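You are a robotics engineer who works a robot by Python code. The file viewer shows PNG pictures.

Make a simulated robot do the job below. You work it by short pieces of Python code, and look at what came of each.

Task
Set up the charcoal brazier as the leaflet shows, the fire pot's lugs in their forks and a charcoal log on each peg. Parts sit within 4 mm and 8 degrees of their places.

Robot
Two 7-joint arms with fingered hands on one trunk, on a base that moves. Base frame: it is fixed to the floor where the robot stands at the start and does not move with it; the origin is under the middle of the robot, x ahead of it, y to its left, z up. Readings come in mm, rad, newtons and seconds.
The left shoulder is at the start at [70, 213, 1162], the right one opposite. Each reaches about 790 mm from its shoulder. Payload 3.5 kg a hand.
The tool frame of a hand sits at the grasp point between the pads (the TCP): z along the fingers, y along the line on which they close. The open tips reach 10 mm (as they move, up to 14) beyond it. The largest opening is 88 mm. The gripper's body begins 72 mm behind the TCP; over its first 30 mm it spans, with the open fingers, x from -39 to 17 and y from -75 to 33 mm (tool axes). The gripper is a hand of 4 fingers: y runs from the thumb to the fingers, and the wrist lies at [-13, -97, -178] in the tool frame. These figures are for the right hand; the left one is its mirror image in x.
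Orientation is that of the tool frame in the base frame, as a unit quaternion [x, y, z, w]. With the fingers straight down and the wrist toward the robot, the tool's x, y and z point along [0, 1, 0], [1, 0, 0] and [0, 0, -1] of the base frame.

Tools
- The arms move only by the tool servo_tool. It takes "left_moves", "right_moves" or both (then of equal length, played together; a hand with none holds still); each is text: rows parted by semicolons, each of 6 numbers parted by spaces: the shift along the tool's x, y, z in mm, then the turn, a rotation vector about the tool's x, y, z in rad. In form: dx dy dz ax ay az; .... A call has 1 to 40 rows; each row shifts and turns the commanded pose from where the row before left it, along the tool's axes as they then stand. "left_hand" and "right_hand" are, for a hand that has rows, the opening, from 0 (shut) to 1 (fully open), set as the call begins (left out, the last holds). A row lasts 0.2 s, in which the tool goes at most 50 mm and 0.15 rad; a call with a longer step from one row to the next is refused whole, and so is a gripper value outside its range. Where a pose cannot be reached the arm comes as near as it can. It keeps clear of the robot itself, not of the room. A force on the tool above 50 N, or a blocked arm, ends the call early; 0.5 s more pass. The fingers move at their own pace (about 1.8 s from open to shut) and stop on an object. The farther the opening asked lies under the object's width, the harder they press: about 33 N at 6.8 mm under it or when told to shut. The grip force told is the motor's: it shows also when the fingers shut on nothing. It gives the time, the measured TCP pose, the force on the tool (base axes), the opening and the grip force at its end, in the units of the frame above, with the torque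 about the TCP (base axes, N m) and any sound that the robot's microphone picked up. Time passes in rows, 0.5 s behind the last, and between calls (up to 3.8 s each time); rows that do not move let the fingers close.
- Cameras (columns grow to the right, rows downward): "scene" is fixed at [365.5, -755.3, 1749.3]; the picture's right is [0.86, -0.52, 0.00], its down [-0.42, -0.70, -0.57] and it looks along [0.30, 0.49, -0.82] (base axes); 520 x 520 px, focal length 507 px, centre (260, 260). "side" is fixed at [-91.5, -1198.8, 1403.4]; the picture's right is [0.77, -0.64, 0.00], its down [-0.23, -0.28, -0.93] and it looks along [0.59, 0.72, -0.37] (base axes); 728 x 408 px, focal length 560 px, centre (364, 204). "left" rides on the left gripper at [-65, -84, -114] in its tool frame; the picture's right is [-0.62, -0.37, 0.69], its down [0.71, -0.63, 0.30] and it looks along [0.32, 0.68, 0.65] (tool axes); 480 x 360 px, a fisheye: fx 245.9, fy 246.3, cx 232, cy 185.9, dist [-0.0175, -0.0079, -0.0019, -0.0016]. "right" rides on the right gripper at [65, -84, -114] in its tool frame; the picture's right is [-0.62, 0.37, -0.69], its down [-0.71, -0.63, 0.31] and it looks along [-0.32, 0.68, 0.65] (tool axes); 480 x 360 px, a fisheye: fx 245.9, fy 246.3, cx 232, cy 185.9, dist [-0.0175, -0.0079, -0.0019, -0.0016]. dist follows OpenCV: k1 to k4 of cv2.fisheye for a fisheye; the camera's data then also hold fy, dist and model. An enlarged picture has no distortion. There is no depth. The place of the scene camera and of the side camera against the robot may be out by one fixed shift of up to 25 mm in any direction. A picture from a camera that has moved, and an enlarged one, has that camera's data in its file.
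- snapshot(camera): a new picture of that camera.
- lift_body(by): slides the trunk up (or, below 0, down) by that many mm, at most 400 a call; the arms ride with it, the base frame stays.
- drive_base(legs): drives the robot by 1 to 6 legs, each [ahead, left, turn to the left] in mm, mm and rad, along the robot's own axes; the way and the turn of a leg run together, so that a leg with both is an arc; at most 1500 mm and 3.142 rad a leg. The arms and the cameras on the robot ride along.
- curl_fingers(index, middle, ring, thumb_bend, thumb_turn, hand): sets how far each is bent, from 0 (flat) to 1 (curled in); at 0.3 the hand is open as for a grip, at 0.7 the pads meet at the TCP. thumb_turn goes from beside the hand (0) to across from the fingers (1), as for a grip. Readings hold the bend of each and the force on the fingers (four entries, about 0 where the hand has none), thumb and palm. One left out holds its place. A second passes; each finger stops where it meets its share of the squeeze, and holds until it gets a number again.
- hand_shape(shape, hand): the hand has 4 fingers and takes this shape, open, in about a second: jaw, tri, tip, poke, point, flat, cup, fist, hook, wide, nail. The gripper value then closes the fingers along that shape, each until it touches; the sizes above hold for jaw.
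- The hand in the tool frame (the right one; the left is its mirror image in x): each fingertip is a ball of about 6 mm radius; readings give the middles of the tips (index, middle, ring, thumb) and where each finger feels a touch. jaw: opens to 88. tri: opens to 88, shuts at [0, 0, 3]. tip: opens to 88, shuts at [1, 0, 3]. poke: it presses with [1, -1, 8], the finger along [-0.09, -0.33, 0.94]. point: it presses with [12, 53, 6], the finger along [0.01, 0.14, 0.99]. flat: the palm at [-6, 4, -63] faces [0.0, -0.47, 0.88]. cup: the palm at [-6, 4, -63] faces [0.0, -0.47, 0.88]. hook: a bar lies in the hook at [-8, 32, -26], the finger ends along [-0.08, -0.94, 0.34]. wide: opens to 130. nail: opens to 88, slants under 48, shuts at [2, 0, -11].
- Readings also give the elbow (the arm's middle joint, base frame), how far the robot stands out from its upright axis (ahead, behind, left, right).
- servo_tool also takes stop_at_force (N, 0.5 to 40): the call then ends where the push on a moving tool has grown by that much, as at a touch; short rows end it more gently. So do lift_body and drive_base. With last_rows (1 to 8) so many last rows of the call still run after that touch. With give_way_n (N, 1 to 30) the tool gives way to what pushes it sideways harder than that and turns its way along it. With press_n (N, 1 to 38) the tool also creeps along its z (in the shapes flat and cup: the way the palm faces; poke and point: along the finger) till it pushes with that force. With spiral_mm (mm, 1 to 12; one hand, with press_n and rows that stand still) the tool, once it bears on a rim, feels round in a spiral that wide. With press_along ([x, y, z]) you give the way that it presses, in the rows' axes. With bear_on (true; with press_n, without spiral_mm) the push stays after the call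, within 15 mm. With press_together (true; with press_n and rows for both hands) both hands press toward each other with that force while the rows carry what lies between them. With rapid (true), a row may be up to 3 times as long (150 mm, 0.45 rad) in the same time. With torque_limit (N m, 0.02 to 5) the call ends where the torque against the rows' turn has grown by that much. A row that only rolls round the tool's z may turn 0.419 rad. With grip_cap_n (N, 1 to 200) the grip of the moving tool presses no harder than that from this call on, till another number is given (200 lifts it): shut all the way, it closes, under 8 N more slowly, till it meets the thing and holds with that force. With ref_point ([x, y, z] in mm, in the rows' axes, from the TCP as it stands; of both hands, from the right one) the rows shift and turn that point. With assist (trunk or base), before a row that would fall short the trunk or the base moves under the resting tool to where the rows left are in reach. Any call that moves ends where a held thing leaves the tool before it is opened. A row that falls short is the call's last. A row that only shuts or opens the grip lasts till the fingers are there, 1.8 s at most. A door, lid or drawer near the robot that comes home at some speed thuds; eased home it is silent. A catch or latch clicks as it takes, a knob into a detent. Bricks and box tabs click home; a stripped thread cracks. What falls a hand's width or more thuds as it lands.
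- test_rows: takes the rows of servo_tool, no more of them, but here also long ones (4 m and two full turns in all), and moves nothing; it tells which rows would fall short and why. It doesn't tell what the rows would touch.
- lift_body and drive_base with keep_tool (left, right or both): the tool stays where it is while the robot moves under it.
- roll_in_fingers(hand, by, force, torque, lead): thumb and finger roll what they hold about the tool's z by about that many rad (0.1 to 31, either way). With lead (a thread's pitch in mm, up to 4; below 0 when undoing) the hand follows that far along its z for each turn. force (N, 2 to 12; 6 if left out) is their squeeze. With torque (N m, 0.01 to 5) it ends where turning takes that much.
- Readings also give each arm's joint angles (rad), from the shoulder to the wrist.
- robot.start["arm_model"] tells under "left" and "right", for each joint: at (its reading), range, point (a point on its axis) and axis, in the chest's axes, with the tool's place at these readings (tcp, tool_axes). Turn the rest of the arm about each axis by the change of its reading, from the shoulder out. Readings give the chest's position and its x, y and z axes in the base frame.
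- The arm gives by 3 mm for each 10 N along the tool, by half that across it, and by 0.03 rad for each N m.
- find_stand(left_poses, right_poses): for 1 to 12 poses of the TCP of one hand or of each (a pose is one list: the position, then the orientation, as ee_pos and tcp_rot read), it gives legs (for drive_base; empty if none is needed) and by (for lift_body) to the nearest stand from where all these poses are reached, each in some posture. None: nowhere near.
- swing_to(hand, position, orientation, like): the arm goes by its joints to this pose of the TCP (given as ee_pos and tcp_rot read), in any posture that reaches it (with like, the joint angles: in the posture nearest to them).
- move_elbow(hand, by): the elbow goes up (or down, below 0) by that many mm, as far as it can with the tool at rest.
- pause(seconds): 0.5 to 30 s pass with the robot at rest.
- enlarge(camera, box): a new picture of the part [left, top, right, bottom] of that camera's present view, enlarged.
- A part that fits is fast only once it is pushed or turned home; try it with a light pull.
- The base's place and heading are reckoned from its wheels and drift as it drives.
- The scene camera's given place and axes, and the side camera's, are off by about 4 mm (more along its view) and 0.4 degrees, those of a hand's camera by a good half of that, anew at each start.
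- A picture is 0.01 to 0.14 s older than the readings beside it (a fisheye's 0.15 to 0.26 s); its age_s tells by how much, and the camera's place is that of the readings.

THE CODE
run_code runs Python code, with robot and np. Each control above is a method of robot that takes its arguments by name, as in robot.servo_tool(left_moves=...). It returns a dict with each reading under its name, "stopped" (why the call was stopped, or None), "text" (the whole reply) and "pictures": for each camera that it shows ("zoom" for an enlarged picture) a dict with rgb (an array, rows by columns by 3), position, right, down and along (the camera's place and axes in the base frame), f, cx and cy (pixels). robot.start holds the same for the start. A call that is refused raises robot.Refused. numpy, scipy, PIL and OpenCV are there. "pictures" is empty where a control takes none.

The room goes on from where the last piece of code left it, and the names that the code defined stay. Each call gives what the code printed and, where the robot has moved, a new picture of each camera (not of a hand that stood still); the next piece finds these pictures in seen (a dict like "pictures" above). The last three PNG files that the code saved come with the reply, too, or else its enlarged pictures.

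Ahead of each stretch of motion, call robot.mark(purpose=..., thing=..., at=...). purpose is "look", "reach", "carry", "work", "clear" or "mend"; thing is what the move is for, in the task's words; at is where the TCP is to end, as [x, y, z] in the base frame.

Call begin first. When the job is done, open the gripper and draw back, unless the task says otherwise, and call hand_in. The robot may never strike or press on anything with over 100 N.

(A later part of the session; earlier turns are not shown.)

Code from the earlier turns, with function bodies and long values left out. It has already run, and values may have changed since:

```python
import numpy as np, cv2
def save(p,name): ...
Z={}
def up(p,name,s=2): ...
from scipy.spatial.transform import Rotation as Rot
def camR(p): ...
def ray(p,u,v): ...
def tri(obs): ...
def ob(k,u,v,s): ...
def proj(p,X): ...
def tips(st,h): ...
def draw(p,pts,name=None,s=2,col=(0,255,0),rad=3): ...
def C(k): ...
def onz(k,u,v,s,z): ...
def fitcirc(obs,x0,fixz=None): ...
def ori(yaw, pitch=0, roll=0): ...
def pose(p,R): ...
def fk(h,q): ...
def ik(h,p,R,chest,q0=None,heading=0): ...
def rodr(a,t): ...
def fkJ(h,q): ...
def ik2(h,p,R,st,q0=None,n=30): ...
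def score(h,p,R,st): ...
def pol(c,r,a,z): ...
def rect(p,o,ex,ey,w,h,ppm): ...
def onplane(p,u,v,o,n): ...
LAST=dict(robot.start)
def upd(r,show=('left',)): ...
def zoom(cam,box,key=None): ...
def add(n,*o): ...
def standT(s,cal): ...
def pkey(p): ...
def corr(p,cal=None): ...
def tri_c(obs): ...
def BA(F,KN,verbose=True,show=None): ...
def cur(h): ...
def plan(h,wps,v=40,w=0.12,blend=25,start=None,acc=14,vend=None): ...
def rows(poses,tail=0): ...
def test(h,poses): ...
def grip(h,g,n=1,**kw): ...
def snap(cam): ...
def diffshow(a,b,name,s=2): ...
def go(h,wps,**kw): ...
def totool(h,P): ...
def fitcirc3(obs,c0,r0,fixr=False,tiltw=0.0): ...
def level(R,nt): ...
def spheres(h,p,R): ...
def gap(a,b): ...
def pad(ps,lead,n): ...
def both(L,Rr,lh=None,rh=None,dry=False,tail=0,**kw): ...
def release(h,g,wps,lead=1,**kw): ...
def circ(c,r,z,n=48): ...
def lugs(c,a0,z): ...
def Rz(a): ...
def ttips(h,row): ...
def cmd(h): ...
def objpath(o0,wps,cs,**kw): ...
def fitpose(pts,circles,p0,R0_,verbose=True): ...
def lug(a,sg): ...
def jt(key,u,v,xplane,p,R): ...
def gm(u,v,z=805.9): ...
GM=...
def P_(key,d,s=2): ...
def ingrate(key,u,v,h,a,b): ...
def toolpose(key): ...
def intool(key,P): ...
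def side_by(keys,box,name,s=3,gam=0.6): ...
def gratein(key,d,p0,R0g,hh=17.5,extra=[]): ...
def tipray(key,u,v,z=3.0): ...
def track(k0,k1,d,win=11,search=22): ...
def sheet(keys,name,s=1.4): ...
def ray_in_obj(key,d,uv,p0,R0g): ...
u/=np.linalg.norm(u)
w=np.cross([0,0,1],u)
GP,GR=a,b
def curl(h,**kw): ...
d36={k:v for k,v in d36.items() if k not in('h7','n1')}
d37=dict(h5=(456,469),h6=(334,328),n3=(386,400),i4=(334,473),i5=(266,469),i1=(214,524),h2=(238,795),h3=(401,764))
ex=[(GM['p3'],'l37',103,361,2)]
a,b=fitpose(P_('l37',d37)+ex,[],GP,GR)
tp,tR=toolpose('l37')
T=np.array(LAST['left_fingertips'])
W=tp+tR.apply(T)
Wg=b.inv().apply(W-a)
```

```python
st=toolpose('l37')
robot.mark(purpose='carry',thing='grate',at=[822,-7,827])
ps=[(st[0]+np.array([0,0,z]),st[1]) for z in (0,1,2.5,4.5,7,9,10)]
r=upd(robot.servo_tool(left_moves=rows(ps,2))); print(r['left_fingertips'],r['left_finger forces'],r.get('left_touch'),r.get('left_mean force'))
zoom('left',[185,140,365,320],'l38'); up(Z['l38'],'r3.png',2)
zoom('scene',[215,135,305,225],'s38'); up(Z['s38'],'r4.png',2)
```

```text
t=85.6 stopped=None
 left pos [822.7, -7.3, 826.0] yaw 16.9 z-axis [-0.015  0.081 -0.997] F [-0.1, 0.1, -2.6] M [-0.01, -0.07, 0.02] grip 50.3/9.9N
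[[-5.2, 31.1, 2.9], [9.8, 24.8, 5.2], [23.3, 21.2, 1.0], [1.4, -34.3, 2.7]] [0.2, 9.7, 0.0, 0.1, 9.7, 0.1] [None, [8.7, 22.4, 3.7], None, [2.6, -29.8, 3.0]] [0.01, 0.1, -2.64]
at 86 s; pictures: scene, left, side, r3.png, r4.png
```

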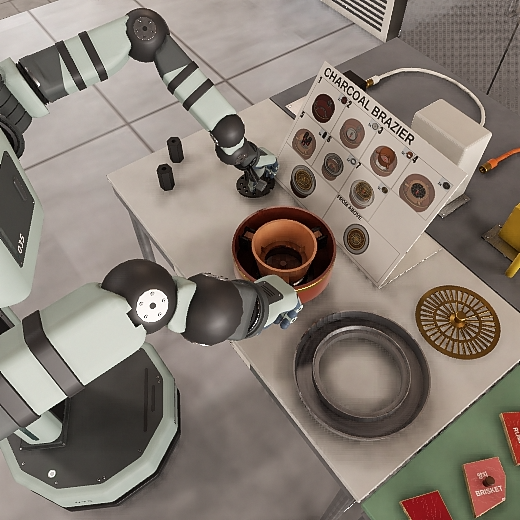

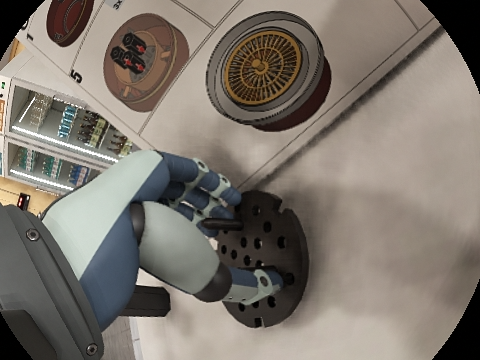

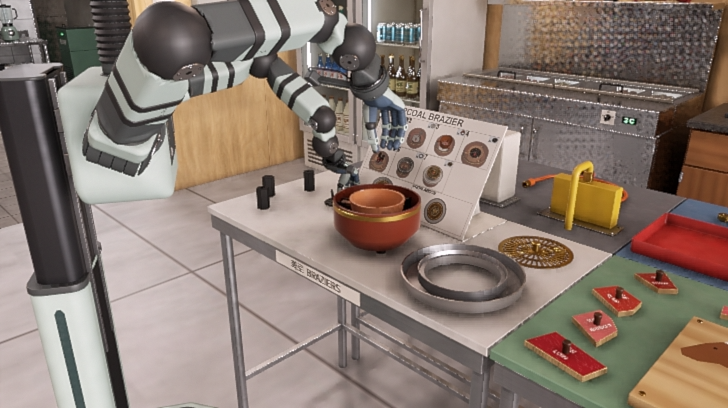

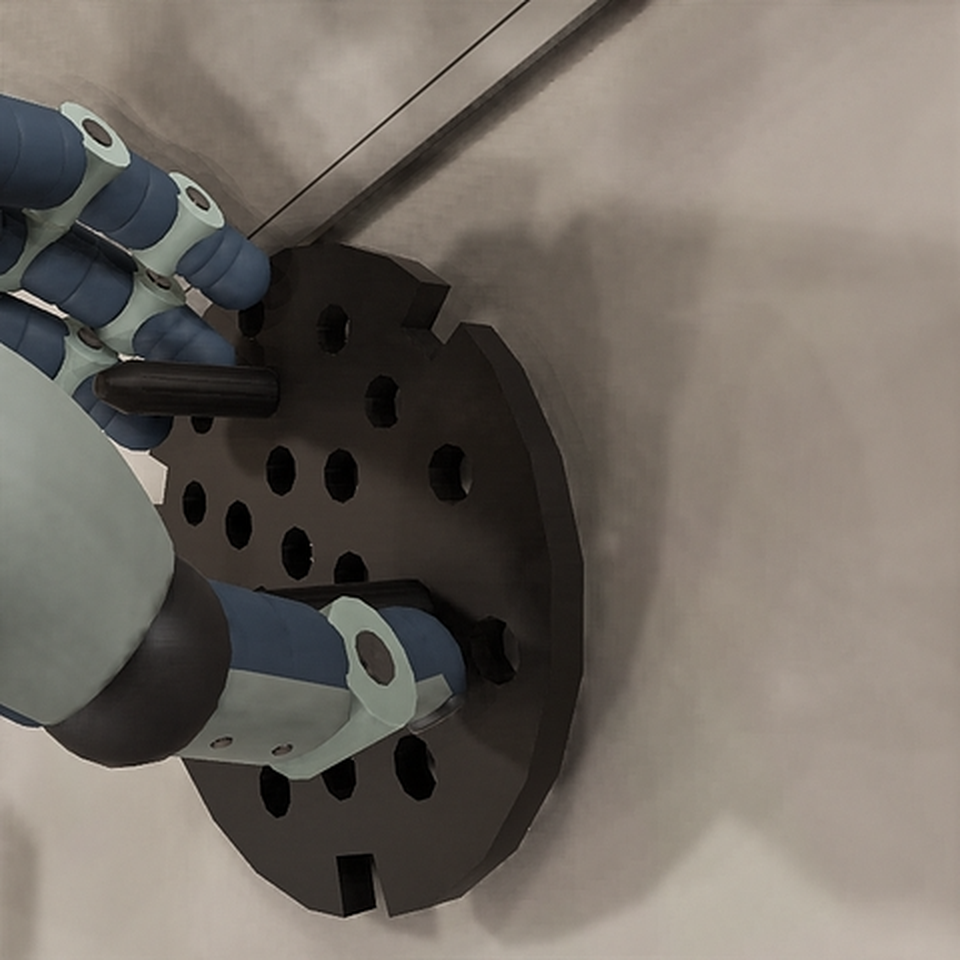

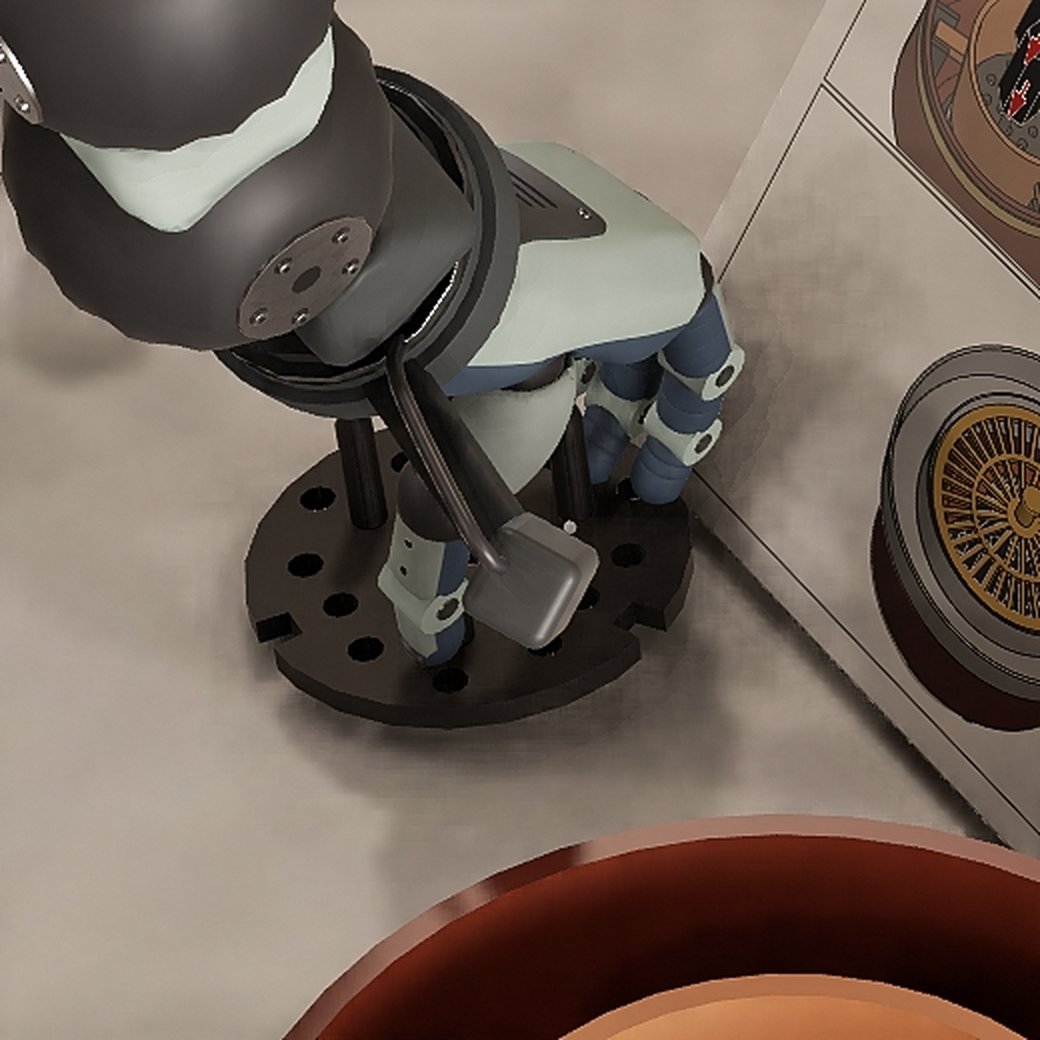

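```python
d38=dict(h5=(450,473),h6=(334,328),n3=(382,401),i4=(341,475),i5=(281,470),i1=(238,524),n1=(194,502),c=(297,553),h3=(416,767),h2=(275,789))
ex=[(GM['p3'],'l38',99,386,2)]
a,b=fitpose(P_('l38',d38)+ex,[],a+[0,0,8],b); tp,tR=toolpose('l38'); print('tool',tp.round(1))
def rep(key,a,b):
    tp,tR=toolpose(key); n=b.apply([0,0,1]); wv=b.apply(w); uv=b.apply(u)
    print('centre',a.round(1),'tilt about chord %.1f along chord %.1f'%(np.degrees(np.arcsin(-wv[2])),np.degrees(np.arcsin(-uv[2]))),'chord heading %.1f'%np.degrees(np.arctan2(uv[1],uv[0])),'lowest z %.1f'%((a-6*n)[2]-48.3*np.hypot(*n[:2])))
    print('pegs in tool',[intool(key,a+b.apply(GM[n]*[1,1,0.27])).round(1) for n in ('p2','p3')])
    T=np.array(LAST['left_fingertips']); Wg=b.inv().apply(tp+tR.apply(T)-a); D=Wg-GM['p3']*[1,1,0]
    print('tips height',Wg[:,2].round(1),'along',(D@u).round(1),'lateral',(D@w).round(1))
rep('l38',a,b)
```

```text
pose [810.4   7.5 814.1] rot vs nominal (deg) [-9.  -2.7 -0.8] res [-0.   0.  -0.3  0.1  0.1  0.1 -0.  -0.1 -0.1  0.  -0.  -0.1 -0.   0.1 -0.  -0.1 -0.   0.1  0.2  0.1  0.3 -0.2]
tool [823.8  -5.8 828.2]
centre [810.4   7.5 814.1] tilt about chord 9.3 along chord 0.9 chord heading 24.2 lowest z 800.3
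pegs in tool [array([  2. , -29.7,   3.5]), array([ 7.7, 14.9,  5. ])]
tips height [ 7.2  8.6 15.9  8.8] along [ 14.3  10.    8.  -49.7] lateral [-15.    0.8  13.2  -0.2]
at 86 s; pictures: none, as the robot has not moved
```

```python
r=curl('left',index=0.55)
st=toolpose('l38')
ps=[(st[0]+np.array([0,0,z]),st[1]) for z in (0,1.5,3.5,6,8.5,11,12)]
r=upd(robot.servo_tool(left_moves=rows(ps,2))); print(r['left_fingertips'],r['left_finger forces'],r.get('left_touch'),r.get('left_mean force'))
zoom('left',[185,140,365,320],'l39'); up(Z['l39'],'r5.png',2)
```

```text
t=86.5 stopped=None
 left pos [822.6, -7.3, 825.9] yaw 16.9 z-axis [-0.015  0.081 -0.997] F [-1.2, 0.2, -2.4] M [-0.03, 0.01, 0.01] grip 33.1/11.2N
  tips [[-4.8, 17.1, 3.9], [10.8, 27.7, 4.4], [23.3, 21.2, 1.0], [1.4, -30.9, 0.8]] 
  forces [0.3, 11.3, 0.1, 0.1, 10.7, 0.0] bend [0.6, 0.49, 0.55, 0.53, 1.0] 
  touch [[-7.8, 18.0, 10.7], [10.2, 24.3, 5.5], None, [2.9, -27.9, 3.1]]
t=87.9 stopped=stopped in row 5 (left hand): the held thing left the tool; the commanded pose is now the measured one
 left pos [824.4, -6.9, 835.3] yaw 16.9 z-axis [-0.015  0.081 -0.997] F [0.3, 0.3, -0.1] M [0.01, -0.02, 0.04] grip 39.2/0.7N
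[[-4.4, 22.0, 4.1], [9.2, 13.4, 1.0], [23.3, 21.2, 1.0], [3.2, -31.3, 1.3]] [0.0, 1.0, 0.0, 0.1, 0.2, 0.0] [None, [6.4, 10.5, 2.8], None, None] None
at 88 s; pictures: scene, left, side, r5.png
```

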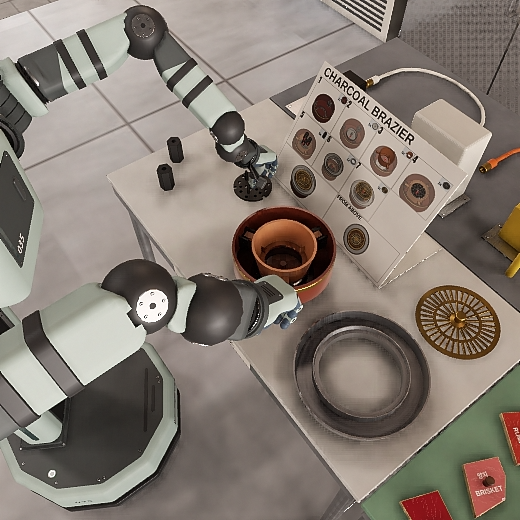

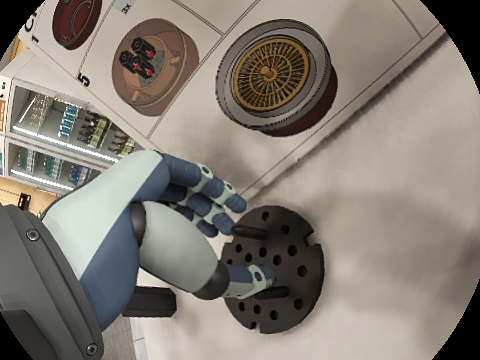

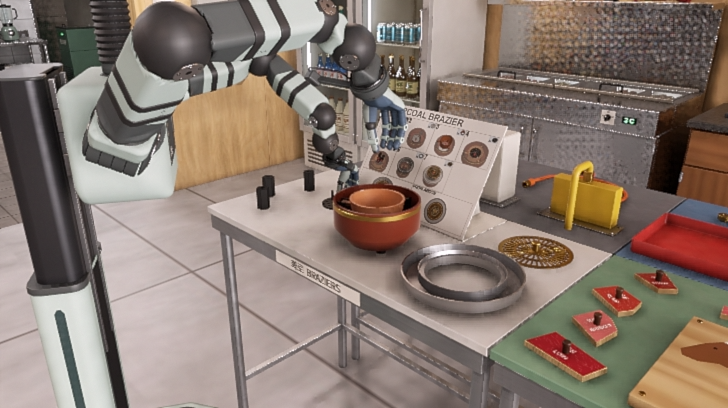

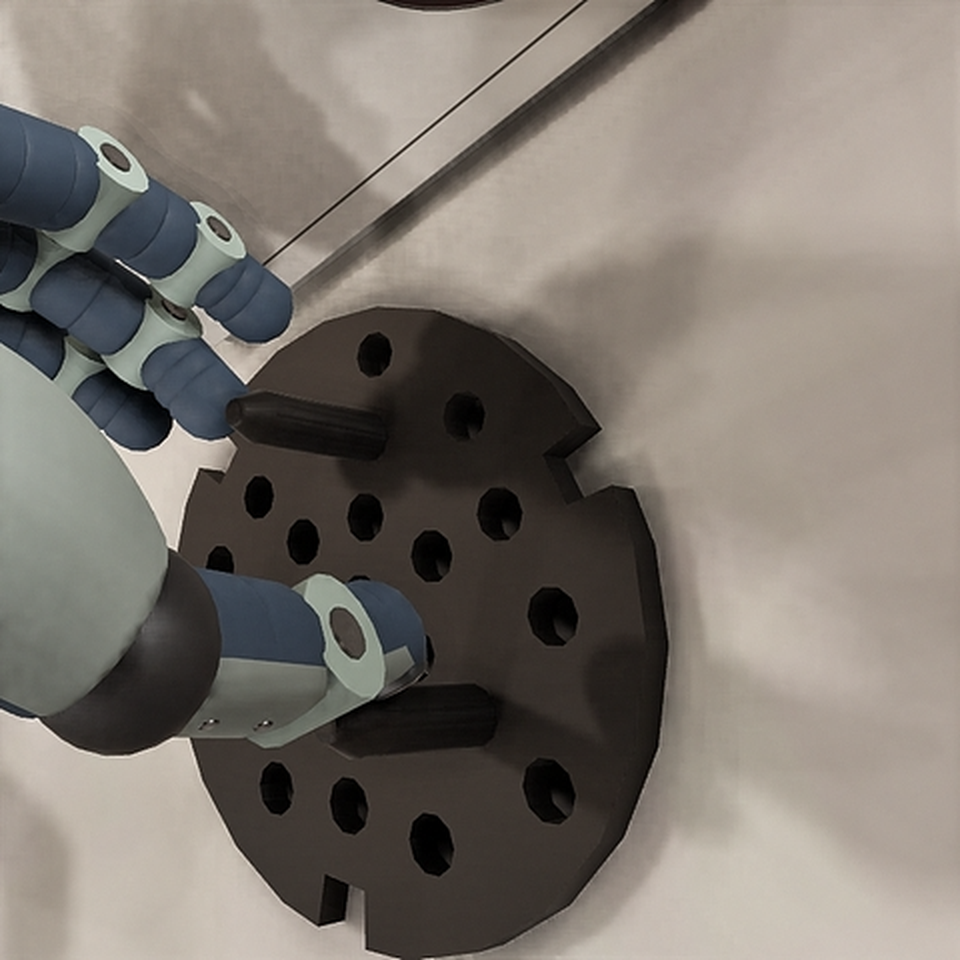

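```python
d39=dict(h7=(374,354),h6=(464,416),n3=(500,513),h5=(553,616),h4=(549,790),h3=(431,843),n2=(349,805),h2=(277,787),i4=(431,555),i5=(365,517),i1=(303,541),n1=(259,497))
ex=[(GM['p3'],'l39',235,412,2)]
a,b=fitpose(P_('l39',d39)+ex,[],np.array([800,0,806.]),Rot.from_euler('z',62,degrees=True)); GP,GR=a,b
rep('l39',a,b); print(toolpose('l39')[0])
for n in ('p1','p2','p3'): print(n,(a+b.apply(GM[n])).round(1))
zoom('scene',[205,135,295,225],'s39'); draw(C('s39'),np.array([GP+GR.apply(v) for v in GM.values()]),'r6.png')
print(LAST['text'][:900])
```

```text
pose [805.   10.6 804.9] rot vs nominal (deg) [  0.   -0.4 -26.1] res [-0.1  0.1  0.   0.  -0.1  0.1 -0.1 -0.1 -0.1 -0.   0.   0.1  0.  -0.   0.   0.2  0.1 -0.  -0.  -0.1  0.  -0.1 -0.  -0.2  0.1  0. ]
centre [805.   10.6 804.9] tilt about chord 0.1 along chord -0.3 chord heading 5.9 lowest z 798.6
pegs in tool [array([ 10.7, -38.4,  22.4]), array([ 2.3,  5.8, 21.9])]
tips height [25.4 29.7 30.9 28.7] along [ 17.4   6.4  11.4 -36.4] lateral [-5.   6.4 21.6 -7.8]
[824.05886555  -5.68183894 834.82481036]
p1 [802.1  36.5 835.4]
p2 [783.7  -4.6 835.3]
p3 [828.5   0.  835.5]
clock: 87.9
left_ee_pos: [824.4, -6.9, 835.3]
left_tcp_rot: [0.595, 0.803, 0.028, -0.03]
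left_ft_force: [0.3, 0.3, -0.1]
left_moment: [0.01, -0.02, 0.04]
left_grip_width: 39.2
left_finger_force: 0.7
left_shape: fingers
left_bend: [0.55, 0.65, 0.55, 0.5, 1.0]
left_finger forces: [0.0, 1.0, 0.0, 0.1, 0.2, 0.0]
left_fingertips: [[-4.4, 22.0, 4.1], [9.2, 13.4, 1.0], [23.3, 21.2, 1.0], [3.2, -31.3, 1.3]]
left_touch: [-, [6.4, 10.5, 2.8], -, -]
left_joint angles: [1.854, 0.456, 0.716, 1.543, 1.072, 0.351, 0.222]
left_elbow: [633.5, 107.2, 1213.6]
right_ee_pos: [539.5, -470.6, 1125.8]
right_tcp_rot: [0.607, 0.794, 0.002, 0.001]
right_ft_force: [0.2, -0.6, -0.7]
right_moment: [0.0, 0.02, 0.01]
right_grip_width: 17.4
right_finger_force: 0.2
right_shape: jaw
right_bend: [0.63, 0.62, 0.63, 0.62, 1.0]
right_finger forces: [0.0, 0.1, 0.0, 0.0, 0.0, 0.0]
right_fingertips: [[4.1, 13.8, 3.2], [-9.6, 14.
at 88 s; pictures: r6.png
```

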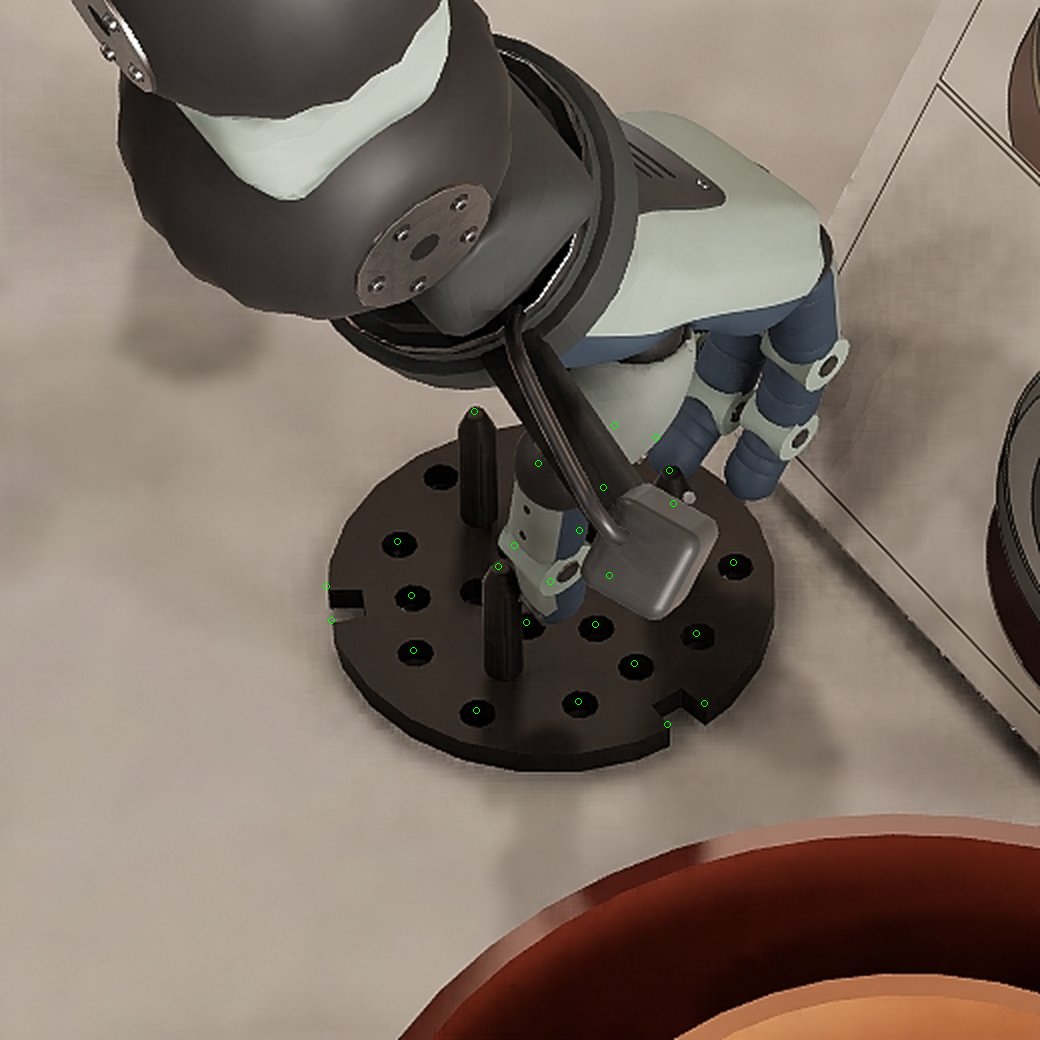

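```python
p2=GP+GR.apply(GM['p2']*[1,1,0.6]); p3=GP+GR.apply(GM['p3']*[1,1,0.6]); hd=np.degrees(np.arctan2(*(p3-p2)[1::-1]))
Rg=ori(hd-8.4,0.5,0); mid=(p2+p3)/2; pg_=mid-Rg.apply([4.0,-2.0,3.3]); pg_[2]=805.3+20+3.3; print(pg_)
st=toolpose('l39')
robot.mark(purpose='mend',thing='grate',at=pg_.round().tolist())
r=go('left',[(st[0]+[0,0,17],st[1]),(pg_+[0,0,24],Rg),(pg_,Rg)],start=st,v=14,w=0.1,acc=7,blend=9,grip=0.70,tail=1)
print(r['left_fingertips'],r['left_bend'],r['left_finger forces'],r['left_shape'])
zoom('left',[185,140,365,320],'l40')
pts=np.array([GP+GR.apply(v) for v in GM.values()])
draw(C('l40'),pts,'t1.png')
print({n:tuple((proj(C('l40'),GP+GR.apply(v))[0]*2).round().astype(int).tolist()) for n,v in GM.items()})
```

```text
[807.99356884  -6.38851022 828.6       ]
t=90.0 stopped=None
 left pos [807.8, -8.7, 827.7] yaw -2.1 z-axis [ 0.013 -0.002 -1.   ] F [-0.1, -0.1, 0.1] M [0.02, 0.06, 0.01] grip 61.0/0.0N
  rows 9 err [-0.2 -2.3 -0.9] [-0.08 -0.23  0.37]
  > left joints allow a turn about the tool's z of: [2.793, -1.571]
  vs chain [ 0.6  0.2 15. ] [-0.05  0.7   0.3 ]
[[-4.5, 36.4, 4.5], [9.6, 36.9, 3.4], [22.6, 37.5, -0.4], [-0.1, -36.2, 2.2]] [0.42, 0.42, 0.42, 0.43, 0.99] [0.1, 0.1, 0.0, 0.0, 0.0, 0.0] jaw
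{'c': (307, 539), 'h1': (161, 579), 'h2': (259, 768), 'h3': (424, 736), 'h4': (521, 622), 'h5': (485, 464), 'h6': (368, 334), 'h7': (275, 320), 'h8': (207, 408), 'n1': (189, 494), 'n2': (335, 744), 'n3': (418, 400), 'i1': (240, 513), 'i2': (260, 597), 'i3': (367, 563), 'i4': (365, 466), 'i5': (295, 463), 'p1': (74, 643), 'p2': (299, 570), 'p3': (157, 351), 'N1+': (123, 496), 'N1-': (137, 447), 'N2+': (384, 883), 'N2-': (329, 889), 'N3+': (470, 292), 'N3-': (510, 330)}
at 90 s; pictures: scene, left, side, t1.png
```

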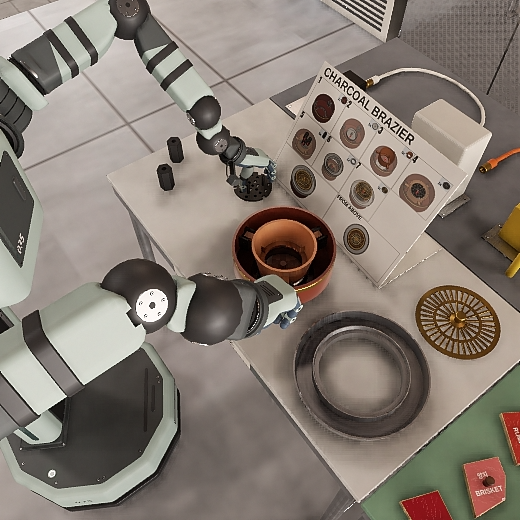

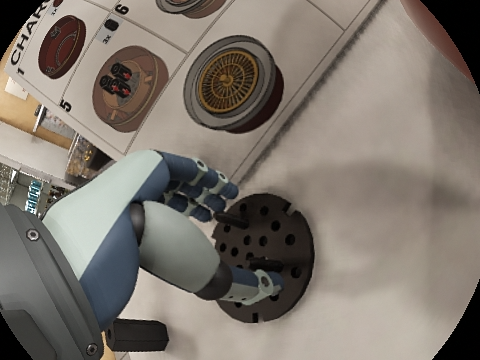

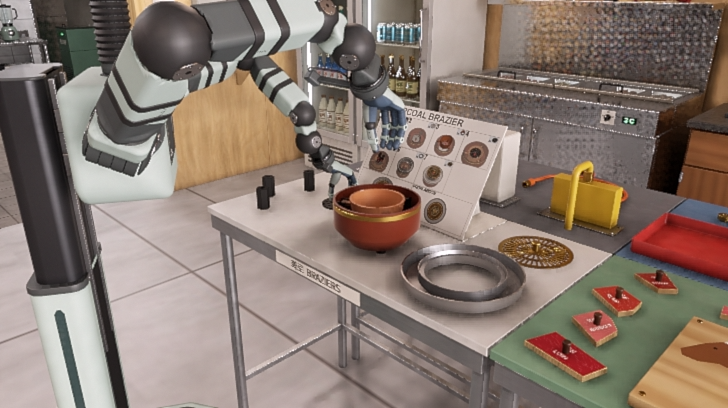

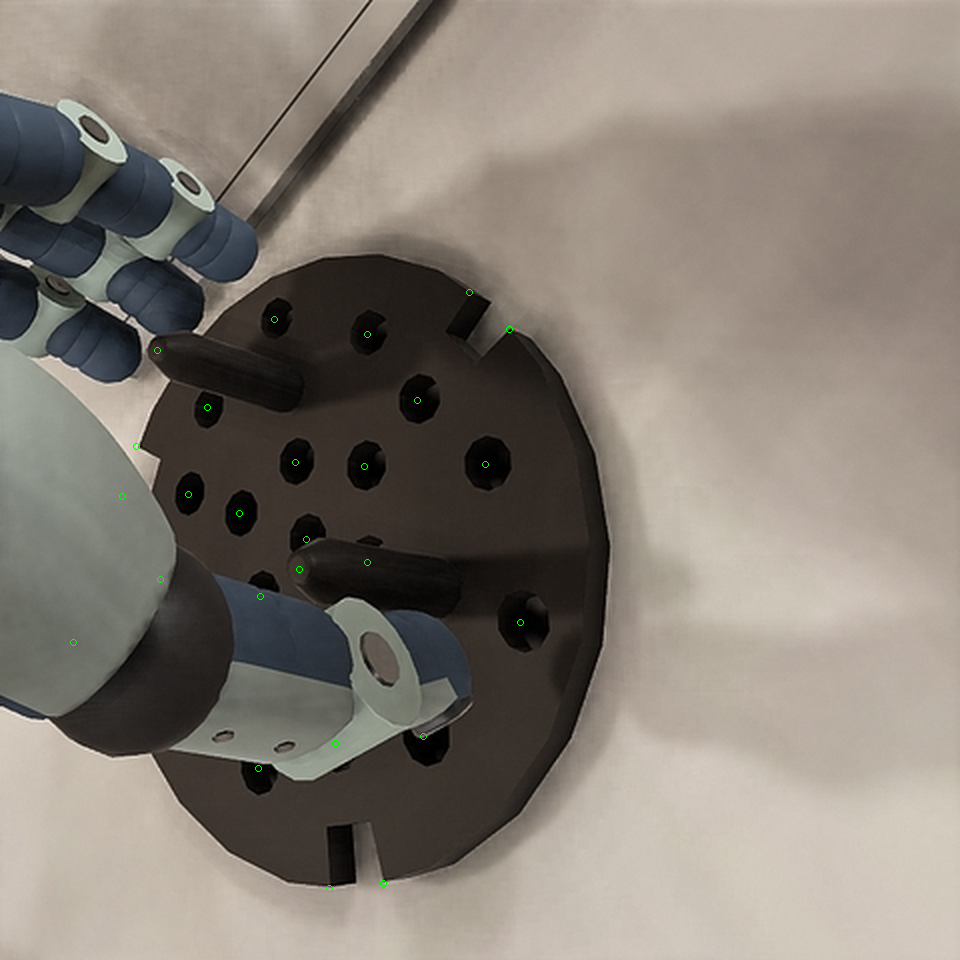

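```python
d40=dict(h4=(523,621),h5=(488,463),h6=(369,332),h7=(277,318),n3=(420,398),i4=(367,465),i5=(297,461),i1=(241,513),n1=(189,494))
ex=[(GM['p3'],'l40',158,350,2),(GM['p2'],'l40',299,568,2)]
a,b=fitpose(P_('l40',d40)+ex,[],GP,GR); rep('l40',a,b); print(toolpose('l40')[0])
print([intool('l40',a+b.apply(GM[n]*[1,1,0.62])).round(1) for n in ('p2','p3')])
print([tipray('l40',*uv,z).tolist() for uv,z in (((224,248),4.2),((171,301),3.4),((107,350),0.3))])
```

```text
pose [804.5   9.9 805.5] rot vs nominal (deg) [-0.2  0.3  0.1] res [ 0.1  0.1 -0.1 -0.1  0.1  0.  -0.1  0.1 -0.   0.1 -0.1  0.  -0.   0.1  0.1 -0.1  0.2 -0.1 -0.1 -0.2  0.1  0. ]
centre [804.5   9.9 805.5] tilt about chord 0.2 along chord -0.1 chord heading 6.0 lowest z 799.3
pegs in tool [array([  0.9, -24.8,  14.2]), array([ 7.4, 19.8, 14.8])]
tips height [18.7 19.9 23.7 20.1] along [ 14.6  17.1  19.5 -56.6] lateral [-14.2  -0.3  12.4   0.7]
[807.95001777  -7.20436471 828.27368895]
[array([  0.9, -24.6,   3.5]), array([ 7.4, 19.9,  4.1])]
[[-5.3, 35.6, 4.2], [8.4, 35.9, 3.4], [22.9, 36.7, 0.3]]
at 90 s; pictures: none, as the robot has not moved
```

```python
robot.mark(purpose='reach',thing='grate',at=[808,-6,828])
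r=upd(robot.servo_tool(left_moves='1.0 0 0 0 0 0.0175'))
zoom('left',[185,140,365,320],'l41'); d41=track('l40','l41',d40,search=10)
a,b=fitpose(P_('l41',d41),[],a,b); pg=[intool('l41',a+b.apply(GM[n]*[1,1,0.62])).round(1) for n in ('p2','p3')]; print(pg)
if abs(pg[0][0]+0.5)<0.7 and abs(pg[1][0]-6.9)<0.8:
    r=curl('left',index=0.47,middle=0.55,ring=0.57,thumb_bend=0.50)
    zoom('left',[185,140,365,320],'l42'); d42=track('l41','l42',{k:v for k,v in d41.items() if k!='h7'},search=16); print(d42)
    a,b=fitpose(P_('l42',d42),[],a,b); rep('l42',a,b); print([intool('l42',a+b.apply(GM[n]*[1,1,0.62])).round(1) for n in ('p2','p3')])
    draw(C('l42'),np.array([a+b.apply(v) for v in GM.values()]),'t2.png')
```

```text
t=90.5 stopped=None
 left pos [807.1, -6.4, 827.6] yaw -3.2 z-axis [ 0.01  -0.002 -1.   ] F [0.2, -1.0, 0.3] M [0.02, 0.01, 0.0] grip 61.0/0.1N
pose [805.3  10.6 806.5] rot vs nominal (deg) [ 0.1  0.3 -0.5] res [ 0.1  0.1 -0.  -0.1  0.1  0.  -0.1  0.1  0.  -0.  -0.1 -0.1 -0.   0.1 -0.  -0.1  0.1 -0.1]
[array([ -0.6, -24.5,   2.8]), array([ 6.3, 20. ,  3.5])]
t=91.8 stopped=None
 left pos [807.1, -6.3, 828.1] yaw -3.4 z-axis [ 0.013  0.001 -1.   ] F [-1.4, 0.9, 2.2] M [-0.01, -0.03, 0.02] grip 45.8/10.4N
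  tips [[-4.5, 32.9, 3.9], [9.2, 28.5, 5.7], [22.9, 22.0, -0.1], [-3.7, -28.8, 2.1]] 
  forces [0.0, 9.7, 0.0, 0.1, 11.3, 0.0] bend [0.46, 0.48, 0.56, 0.51, 0.98] 
  touch [None, [8.3, 26.8, 5.4], None, [-4.3, -25.1, 2.7]]
{'h4': (543.5, 594.5), 'h5': (501.8, 439.6), 'h6': (375.6, 318.2), 'n3': (429.9, 379.7), 'i4': (378.9, 449.6), 'i5': (307.3, 450.4), 'i1': (252.7, 505.5), 'n1': (198.8, 490.4)}
pose [805.2   8.8 806. ] rot vs nominal (deg) [-0.  -0.4  2. ] res [ 0.1 -0.  -0.1 -0.1  0.1 -0.  -0.   0.1 -0.1  0.  -0.   0.1 -0.1 -0.   0.1 -0.1]
centre [805.2   8.8 806. ] tilt about chord 0.1 along chord -0.2 chord heading 7.5 lowest z 799.8
pegs in tool [array([ -3.2, -24.1,  14.5]), array([ 5.3, 20.2, 15. ])]
tips height [19.4 17.6 23.3 20.6] along [ 10.6   8.8   5.  -49.9] lateral [-12.    2.3  17.    0.4]
[array([ -3.2, -23.9,   3.8]), array([ 5.3, 20.3,  4.3])]
at 92 s; pictures: scene, left, side, t2.png
```

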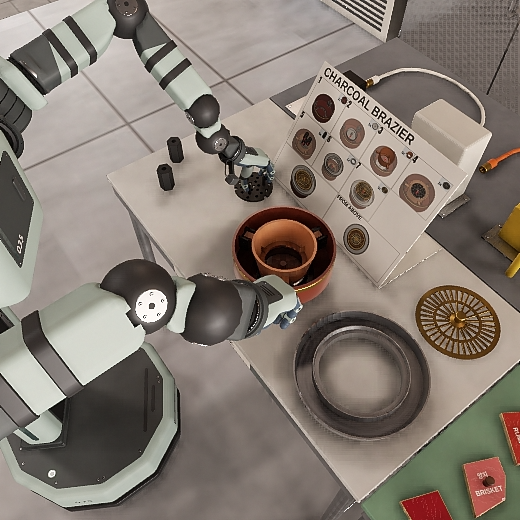

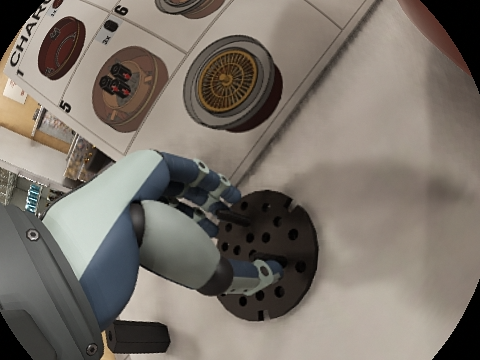

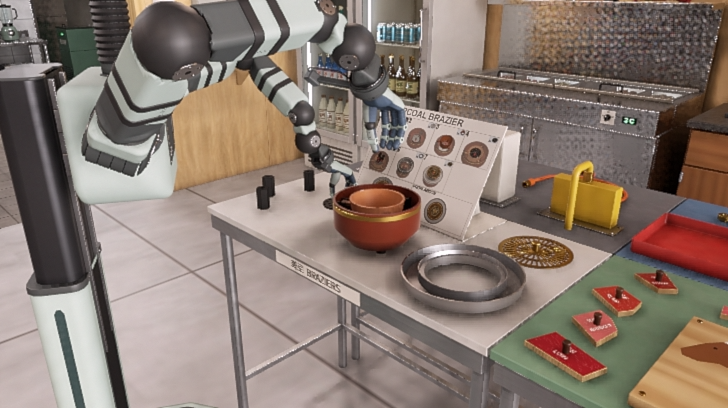

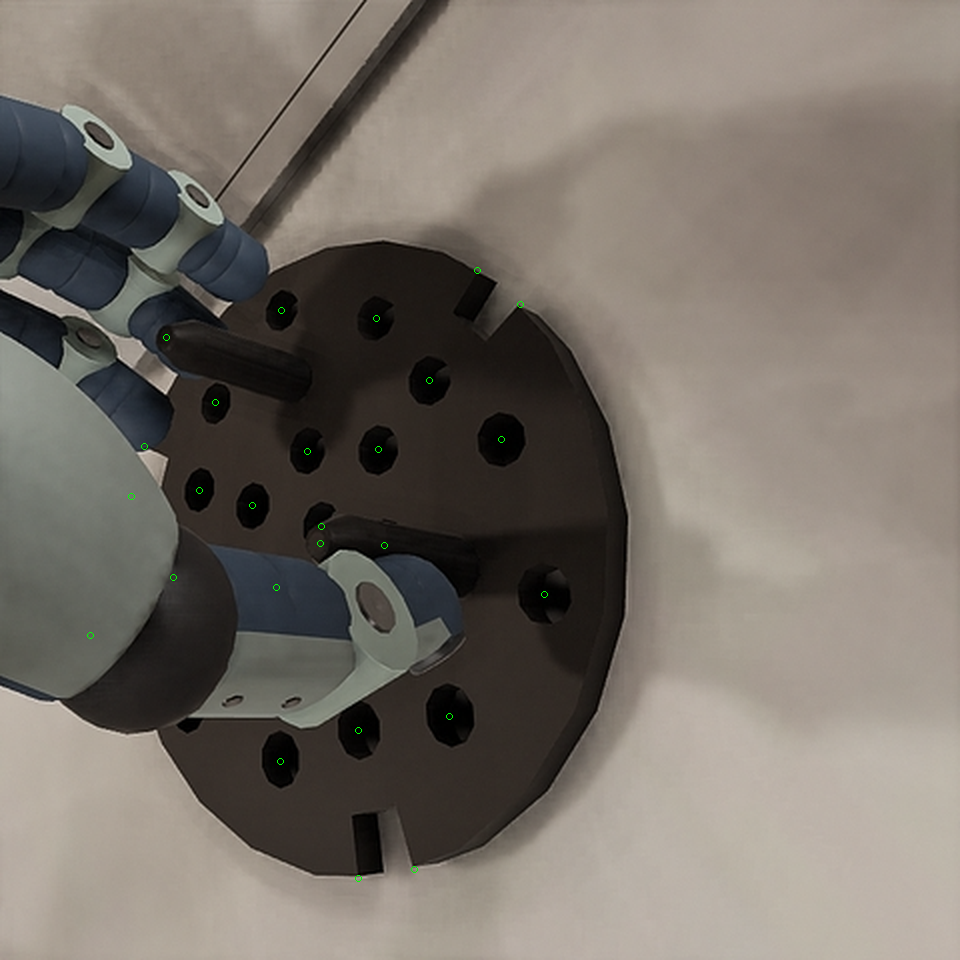

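```python
r=upd(robot.pause(seconds=1.5)); print(r['left_fingertips'],r['left_finger forces'],r.get('left_touch'),r.get('left_mean force'),r['left_bend'])
zoom('left',[185,140,365,320],'l43'); d43=track('l42','l43',d42,search=16); print(d43)
a,b=fitpose(P_('l43',d43),[],a,b); rep('l43',a,b); print([intool('l43',a+b.apply(GM[n]*[1,1,0.62])).round(1) for n in ('p2','p3')])
draw(C('l43'),np.array([a+b.apply(v) for v in GM.values()]),'t3.png')
```

```text
t=93.3 stopped=None
 left pos [807.1, -6.3, 828.0] yaw -3.2 z-axis [ 0.013  0.001 -1.   ] F [-2.3, 0.4, 0.8] M [-0.02, -0.06, 0.02] grip 45.6/10.5N
[[-4.5, 32.9, 3.9], [9.2, 28.5, 5.7], [22.9, 22.0, -0.1], [-3.7, -28.8, 2.1]] [0.1, 9.6, 0.1, 0.0, 11.4, 0.0] [None, [8.4, 27.2, 5.4], None, [-3.6, -24.9, 3.0]] [-1.38, 0.31, 1.97] [0.46, 0.48, 0.56, 0.52, 0.98]
{'h4': (541.9, 573.4), 'h5': (497.6, 422.0), 'h6': (370.1, 307.4), 'n3': (425.6, 365.3), 'i4': (376.4, 435.9), 'i5': (305.2, 439.6), 'i1': (251.4, 496.6), 'n1': (197.3, 483.7)}
pose [806.9   7.8 806. ] rot vs nominal (deg) [-0.1 -0.1  1.3] res [ 0.1 -0.  -0.1 -0.1  0.1 -0.1 -0.   0.1 -0.2  0.1 -0.1  0.2 -0.  -0.   0.1 -0.1]
centre [806.9   7.8 806. ] tilt about chord 0.2 along chord -0.3 chord heading 8.8 lowest z 799.7
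pegs in tool [array([ -4.5, -22. ,  14.4]), array([ 4.9, 22. , 14.8])]
tips height [19.3 17.4 23.2 20.5] along [  8.6   7.2   3.6 -51.6] lateral [-11.5   2.8  17.6   2.2]
[array([ -4.5, -21.9,   3.8]), array([ 5. , 22.1,  4.2])]
at 93 s; pictures: scene, side, t3.png
```

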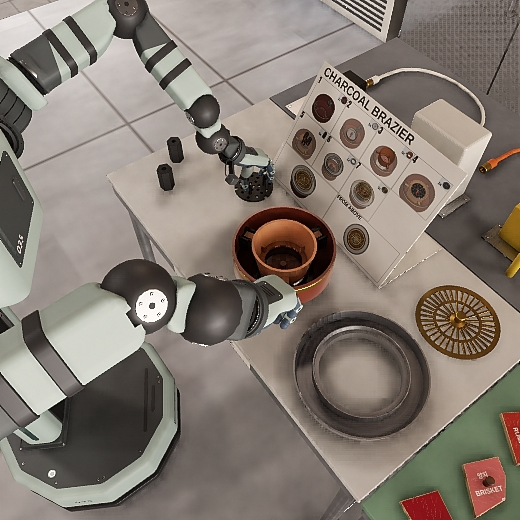

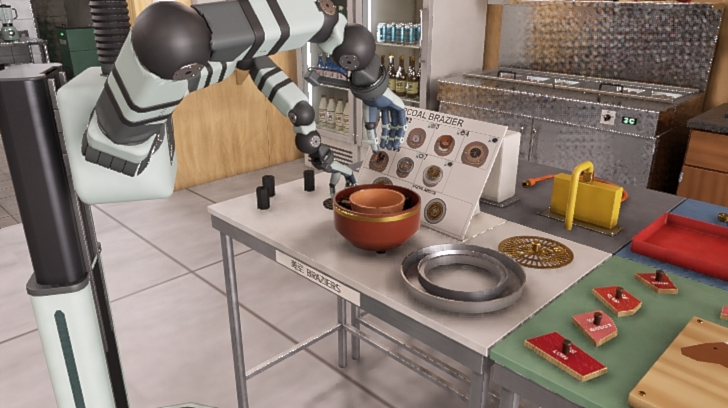

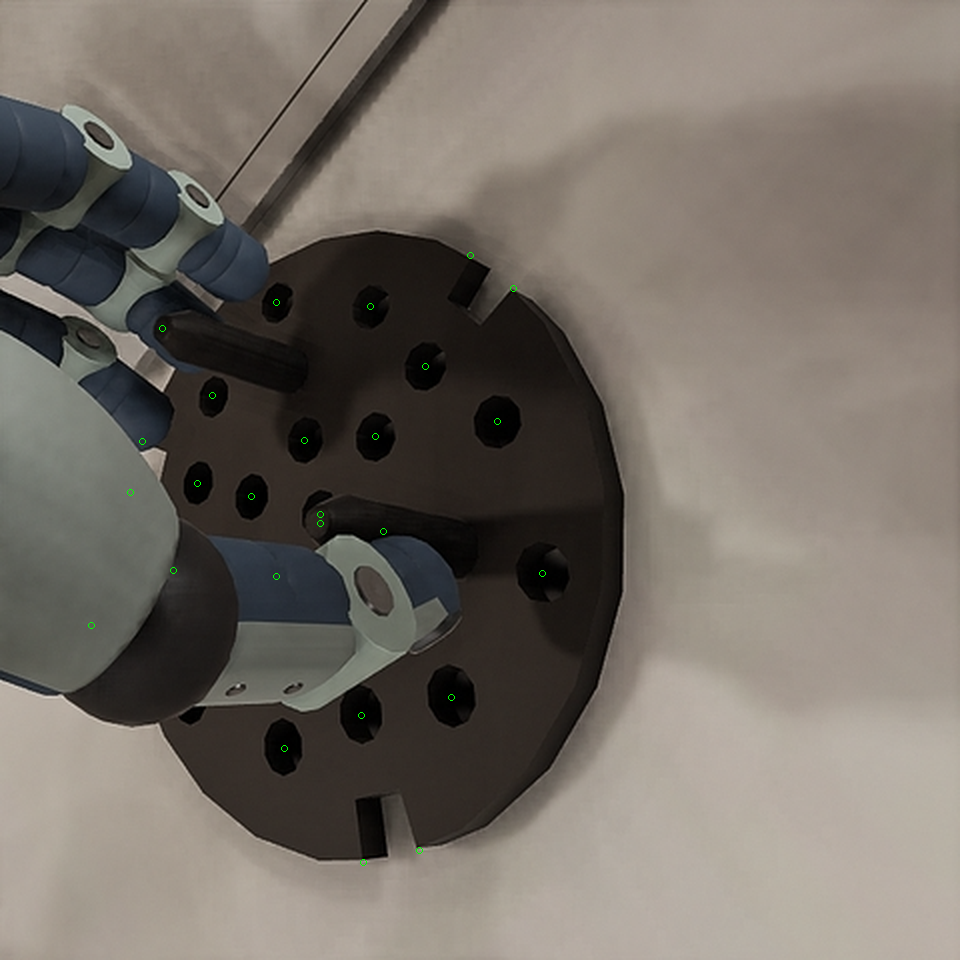

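```python
st=toolpose('l43'); G0=(a.copy(),b)
Uw=b.apply(u); Uw[2]=0; Uw/=np.linalg.norm(Uw); Ww=np.cross([0,0,1],Uw)
E=a+Ww*48-[0,0,6]
def about(pose,E,ax,deg):
    Q=Rot.from_rotvec(ax*np.radians(deg)); return (E+Q.apply(pose[0]-E),Q*pose[1])
ps=[about(st,E,Uw,-t) for t in (0,1.5,4.5,8.5,13,17.5,22,25.5,28,29)]
ps=[(p+[0,0,dz],R) for (p,R),dz in zip(ps,(0,0.3,0.8,1,1,1,1,1.5,2.5,4.5))]
ps+=[(ps[-1][0]+[0,0,dz],ps[-1][1]) for dz in (3,6,7.5)]
t=robot.test_rows(left_moves=rows(ps))['text']; print(t[:200]); print(ps[-1][0])
if 'every row is in reach' in t:
    robot.mark(purpose='carry',thing='grate',at=ps[-1][0].round().tolist())
    r=upd(robot.servo_tool(left_moves=rows(ps,2))); print(r['left_fingertips'],r['left_finger forces'],r.get('left_touch'),r.get('left_mean force'))
    zoom('left',[185,140,365,320],'l44'); up(Z['l44'],'t4.png',2)
    d44=track('l43','l44',d43,search=20); print(d44)
    zoom('scene',[205,125,295,215],'s44'); up(Z['s44'],'t5.png',2)
```

```text
every row is in reach
left fingertips at the last pose, as now bent (base frame): [[836.0, 7.0, 868.0], [834.0, 19.0, 860.0], [828.0, 34.0, 857.0], [776.0, 11.0, 861.0]]
[805.30428802  16.21036332 866.94799667]
t=94.5 stopped=stopped in row 5 (left hand): the held thing left the tool; the commanded pose is now the measured one
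 left pos [807.2, -3.6, 837.2] yaw -3.1 z-axis [ 0.035 -0.15  -0.988] F [-1.0, 0.6, 0.2] M [0.0, -0.03, 0.0] grip 43.1/0.5N
[[-5.2, 28.7, 2.4], [8.9, 14.5, 2.3], [22.9, 22.0, -0.1], [0.2, -29.3, 3.1]] [0.2, 1.1, 0.1, 0.1, 0.0, 0.0] [None, [4.9, 26.0, 1.3], None, None] None
{'h4': (581.9, 533.4), 'h5': (527.1, 398.0), 'h6': (389.8, 313.6), 'n3': (451.2, 357.1), 'i4': (336.4, 438.4), 'i5': (330.8, 439.7), 'i1': (276.9, 499.0), 'n1': (215.8, 496.4)}
at 95 s; pictures: scene, left, side, t4.png, t5.png
```

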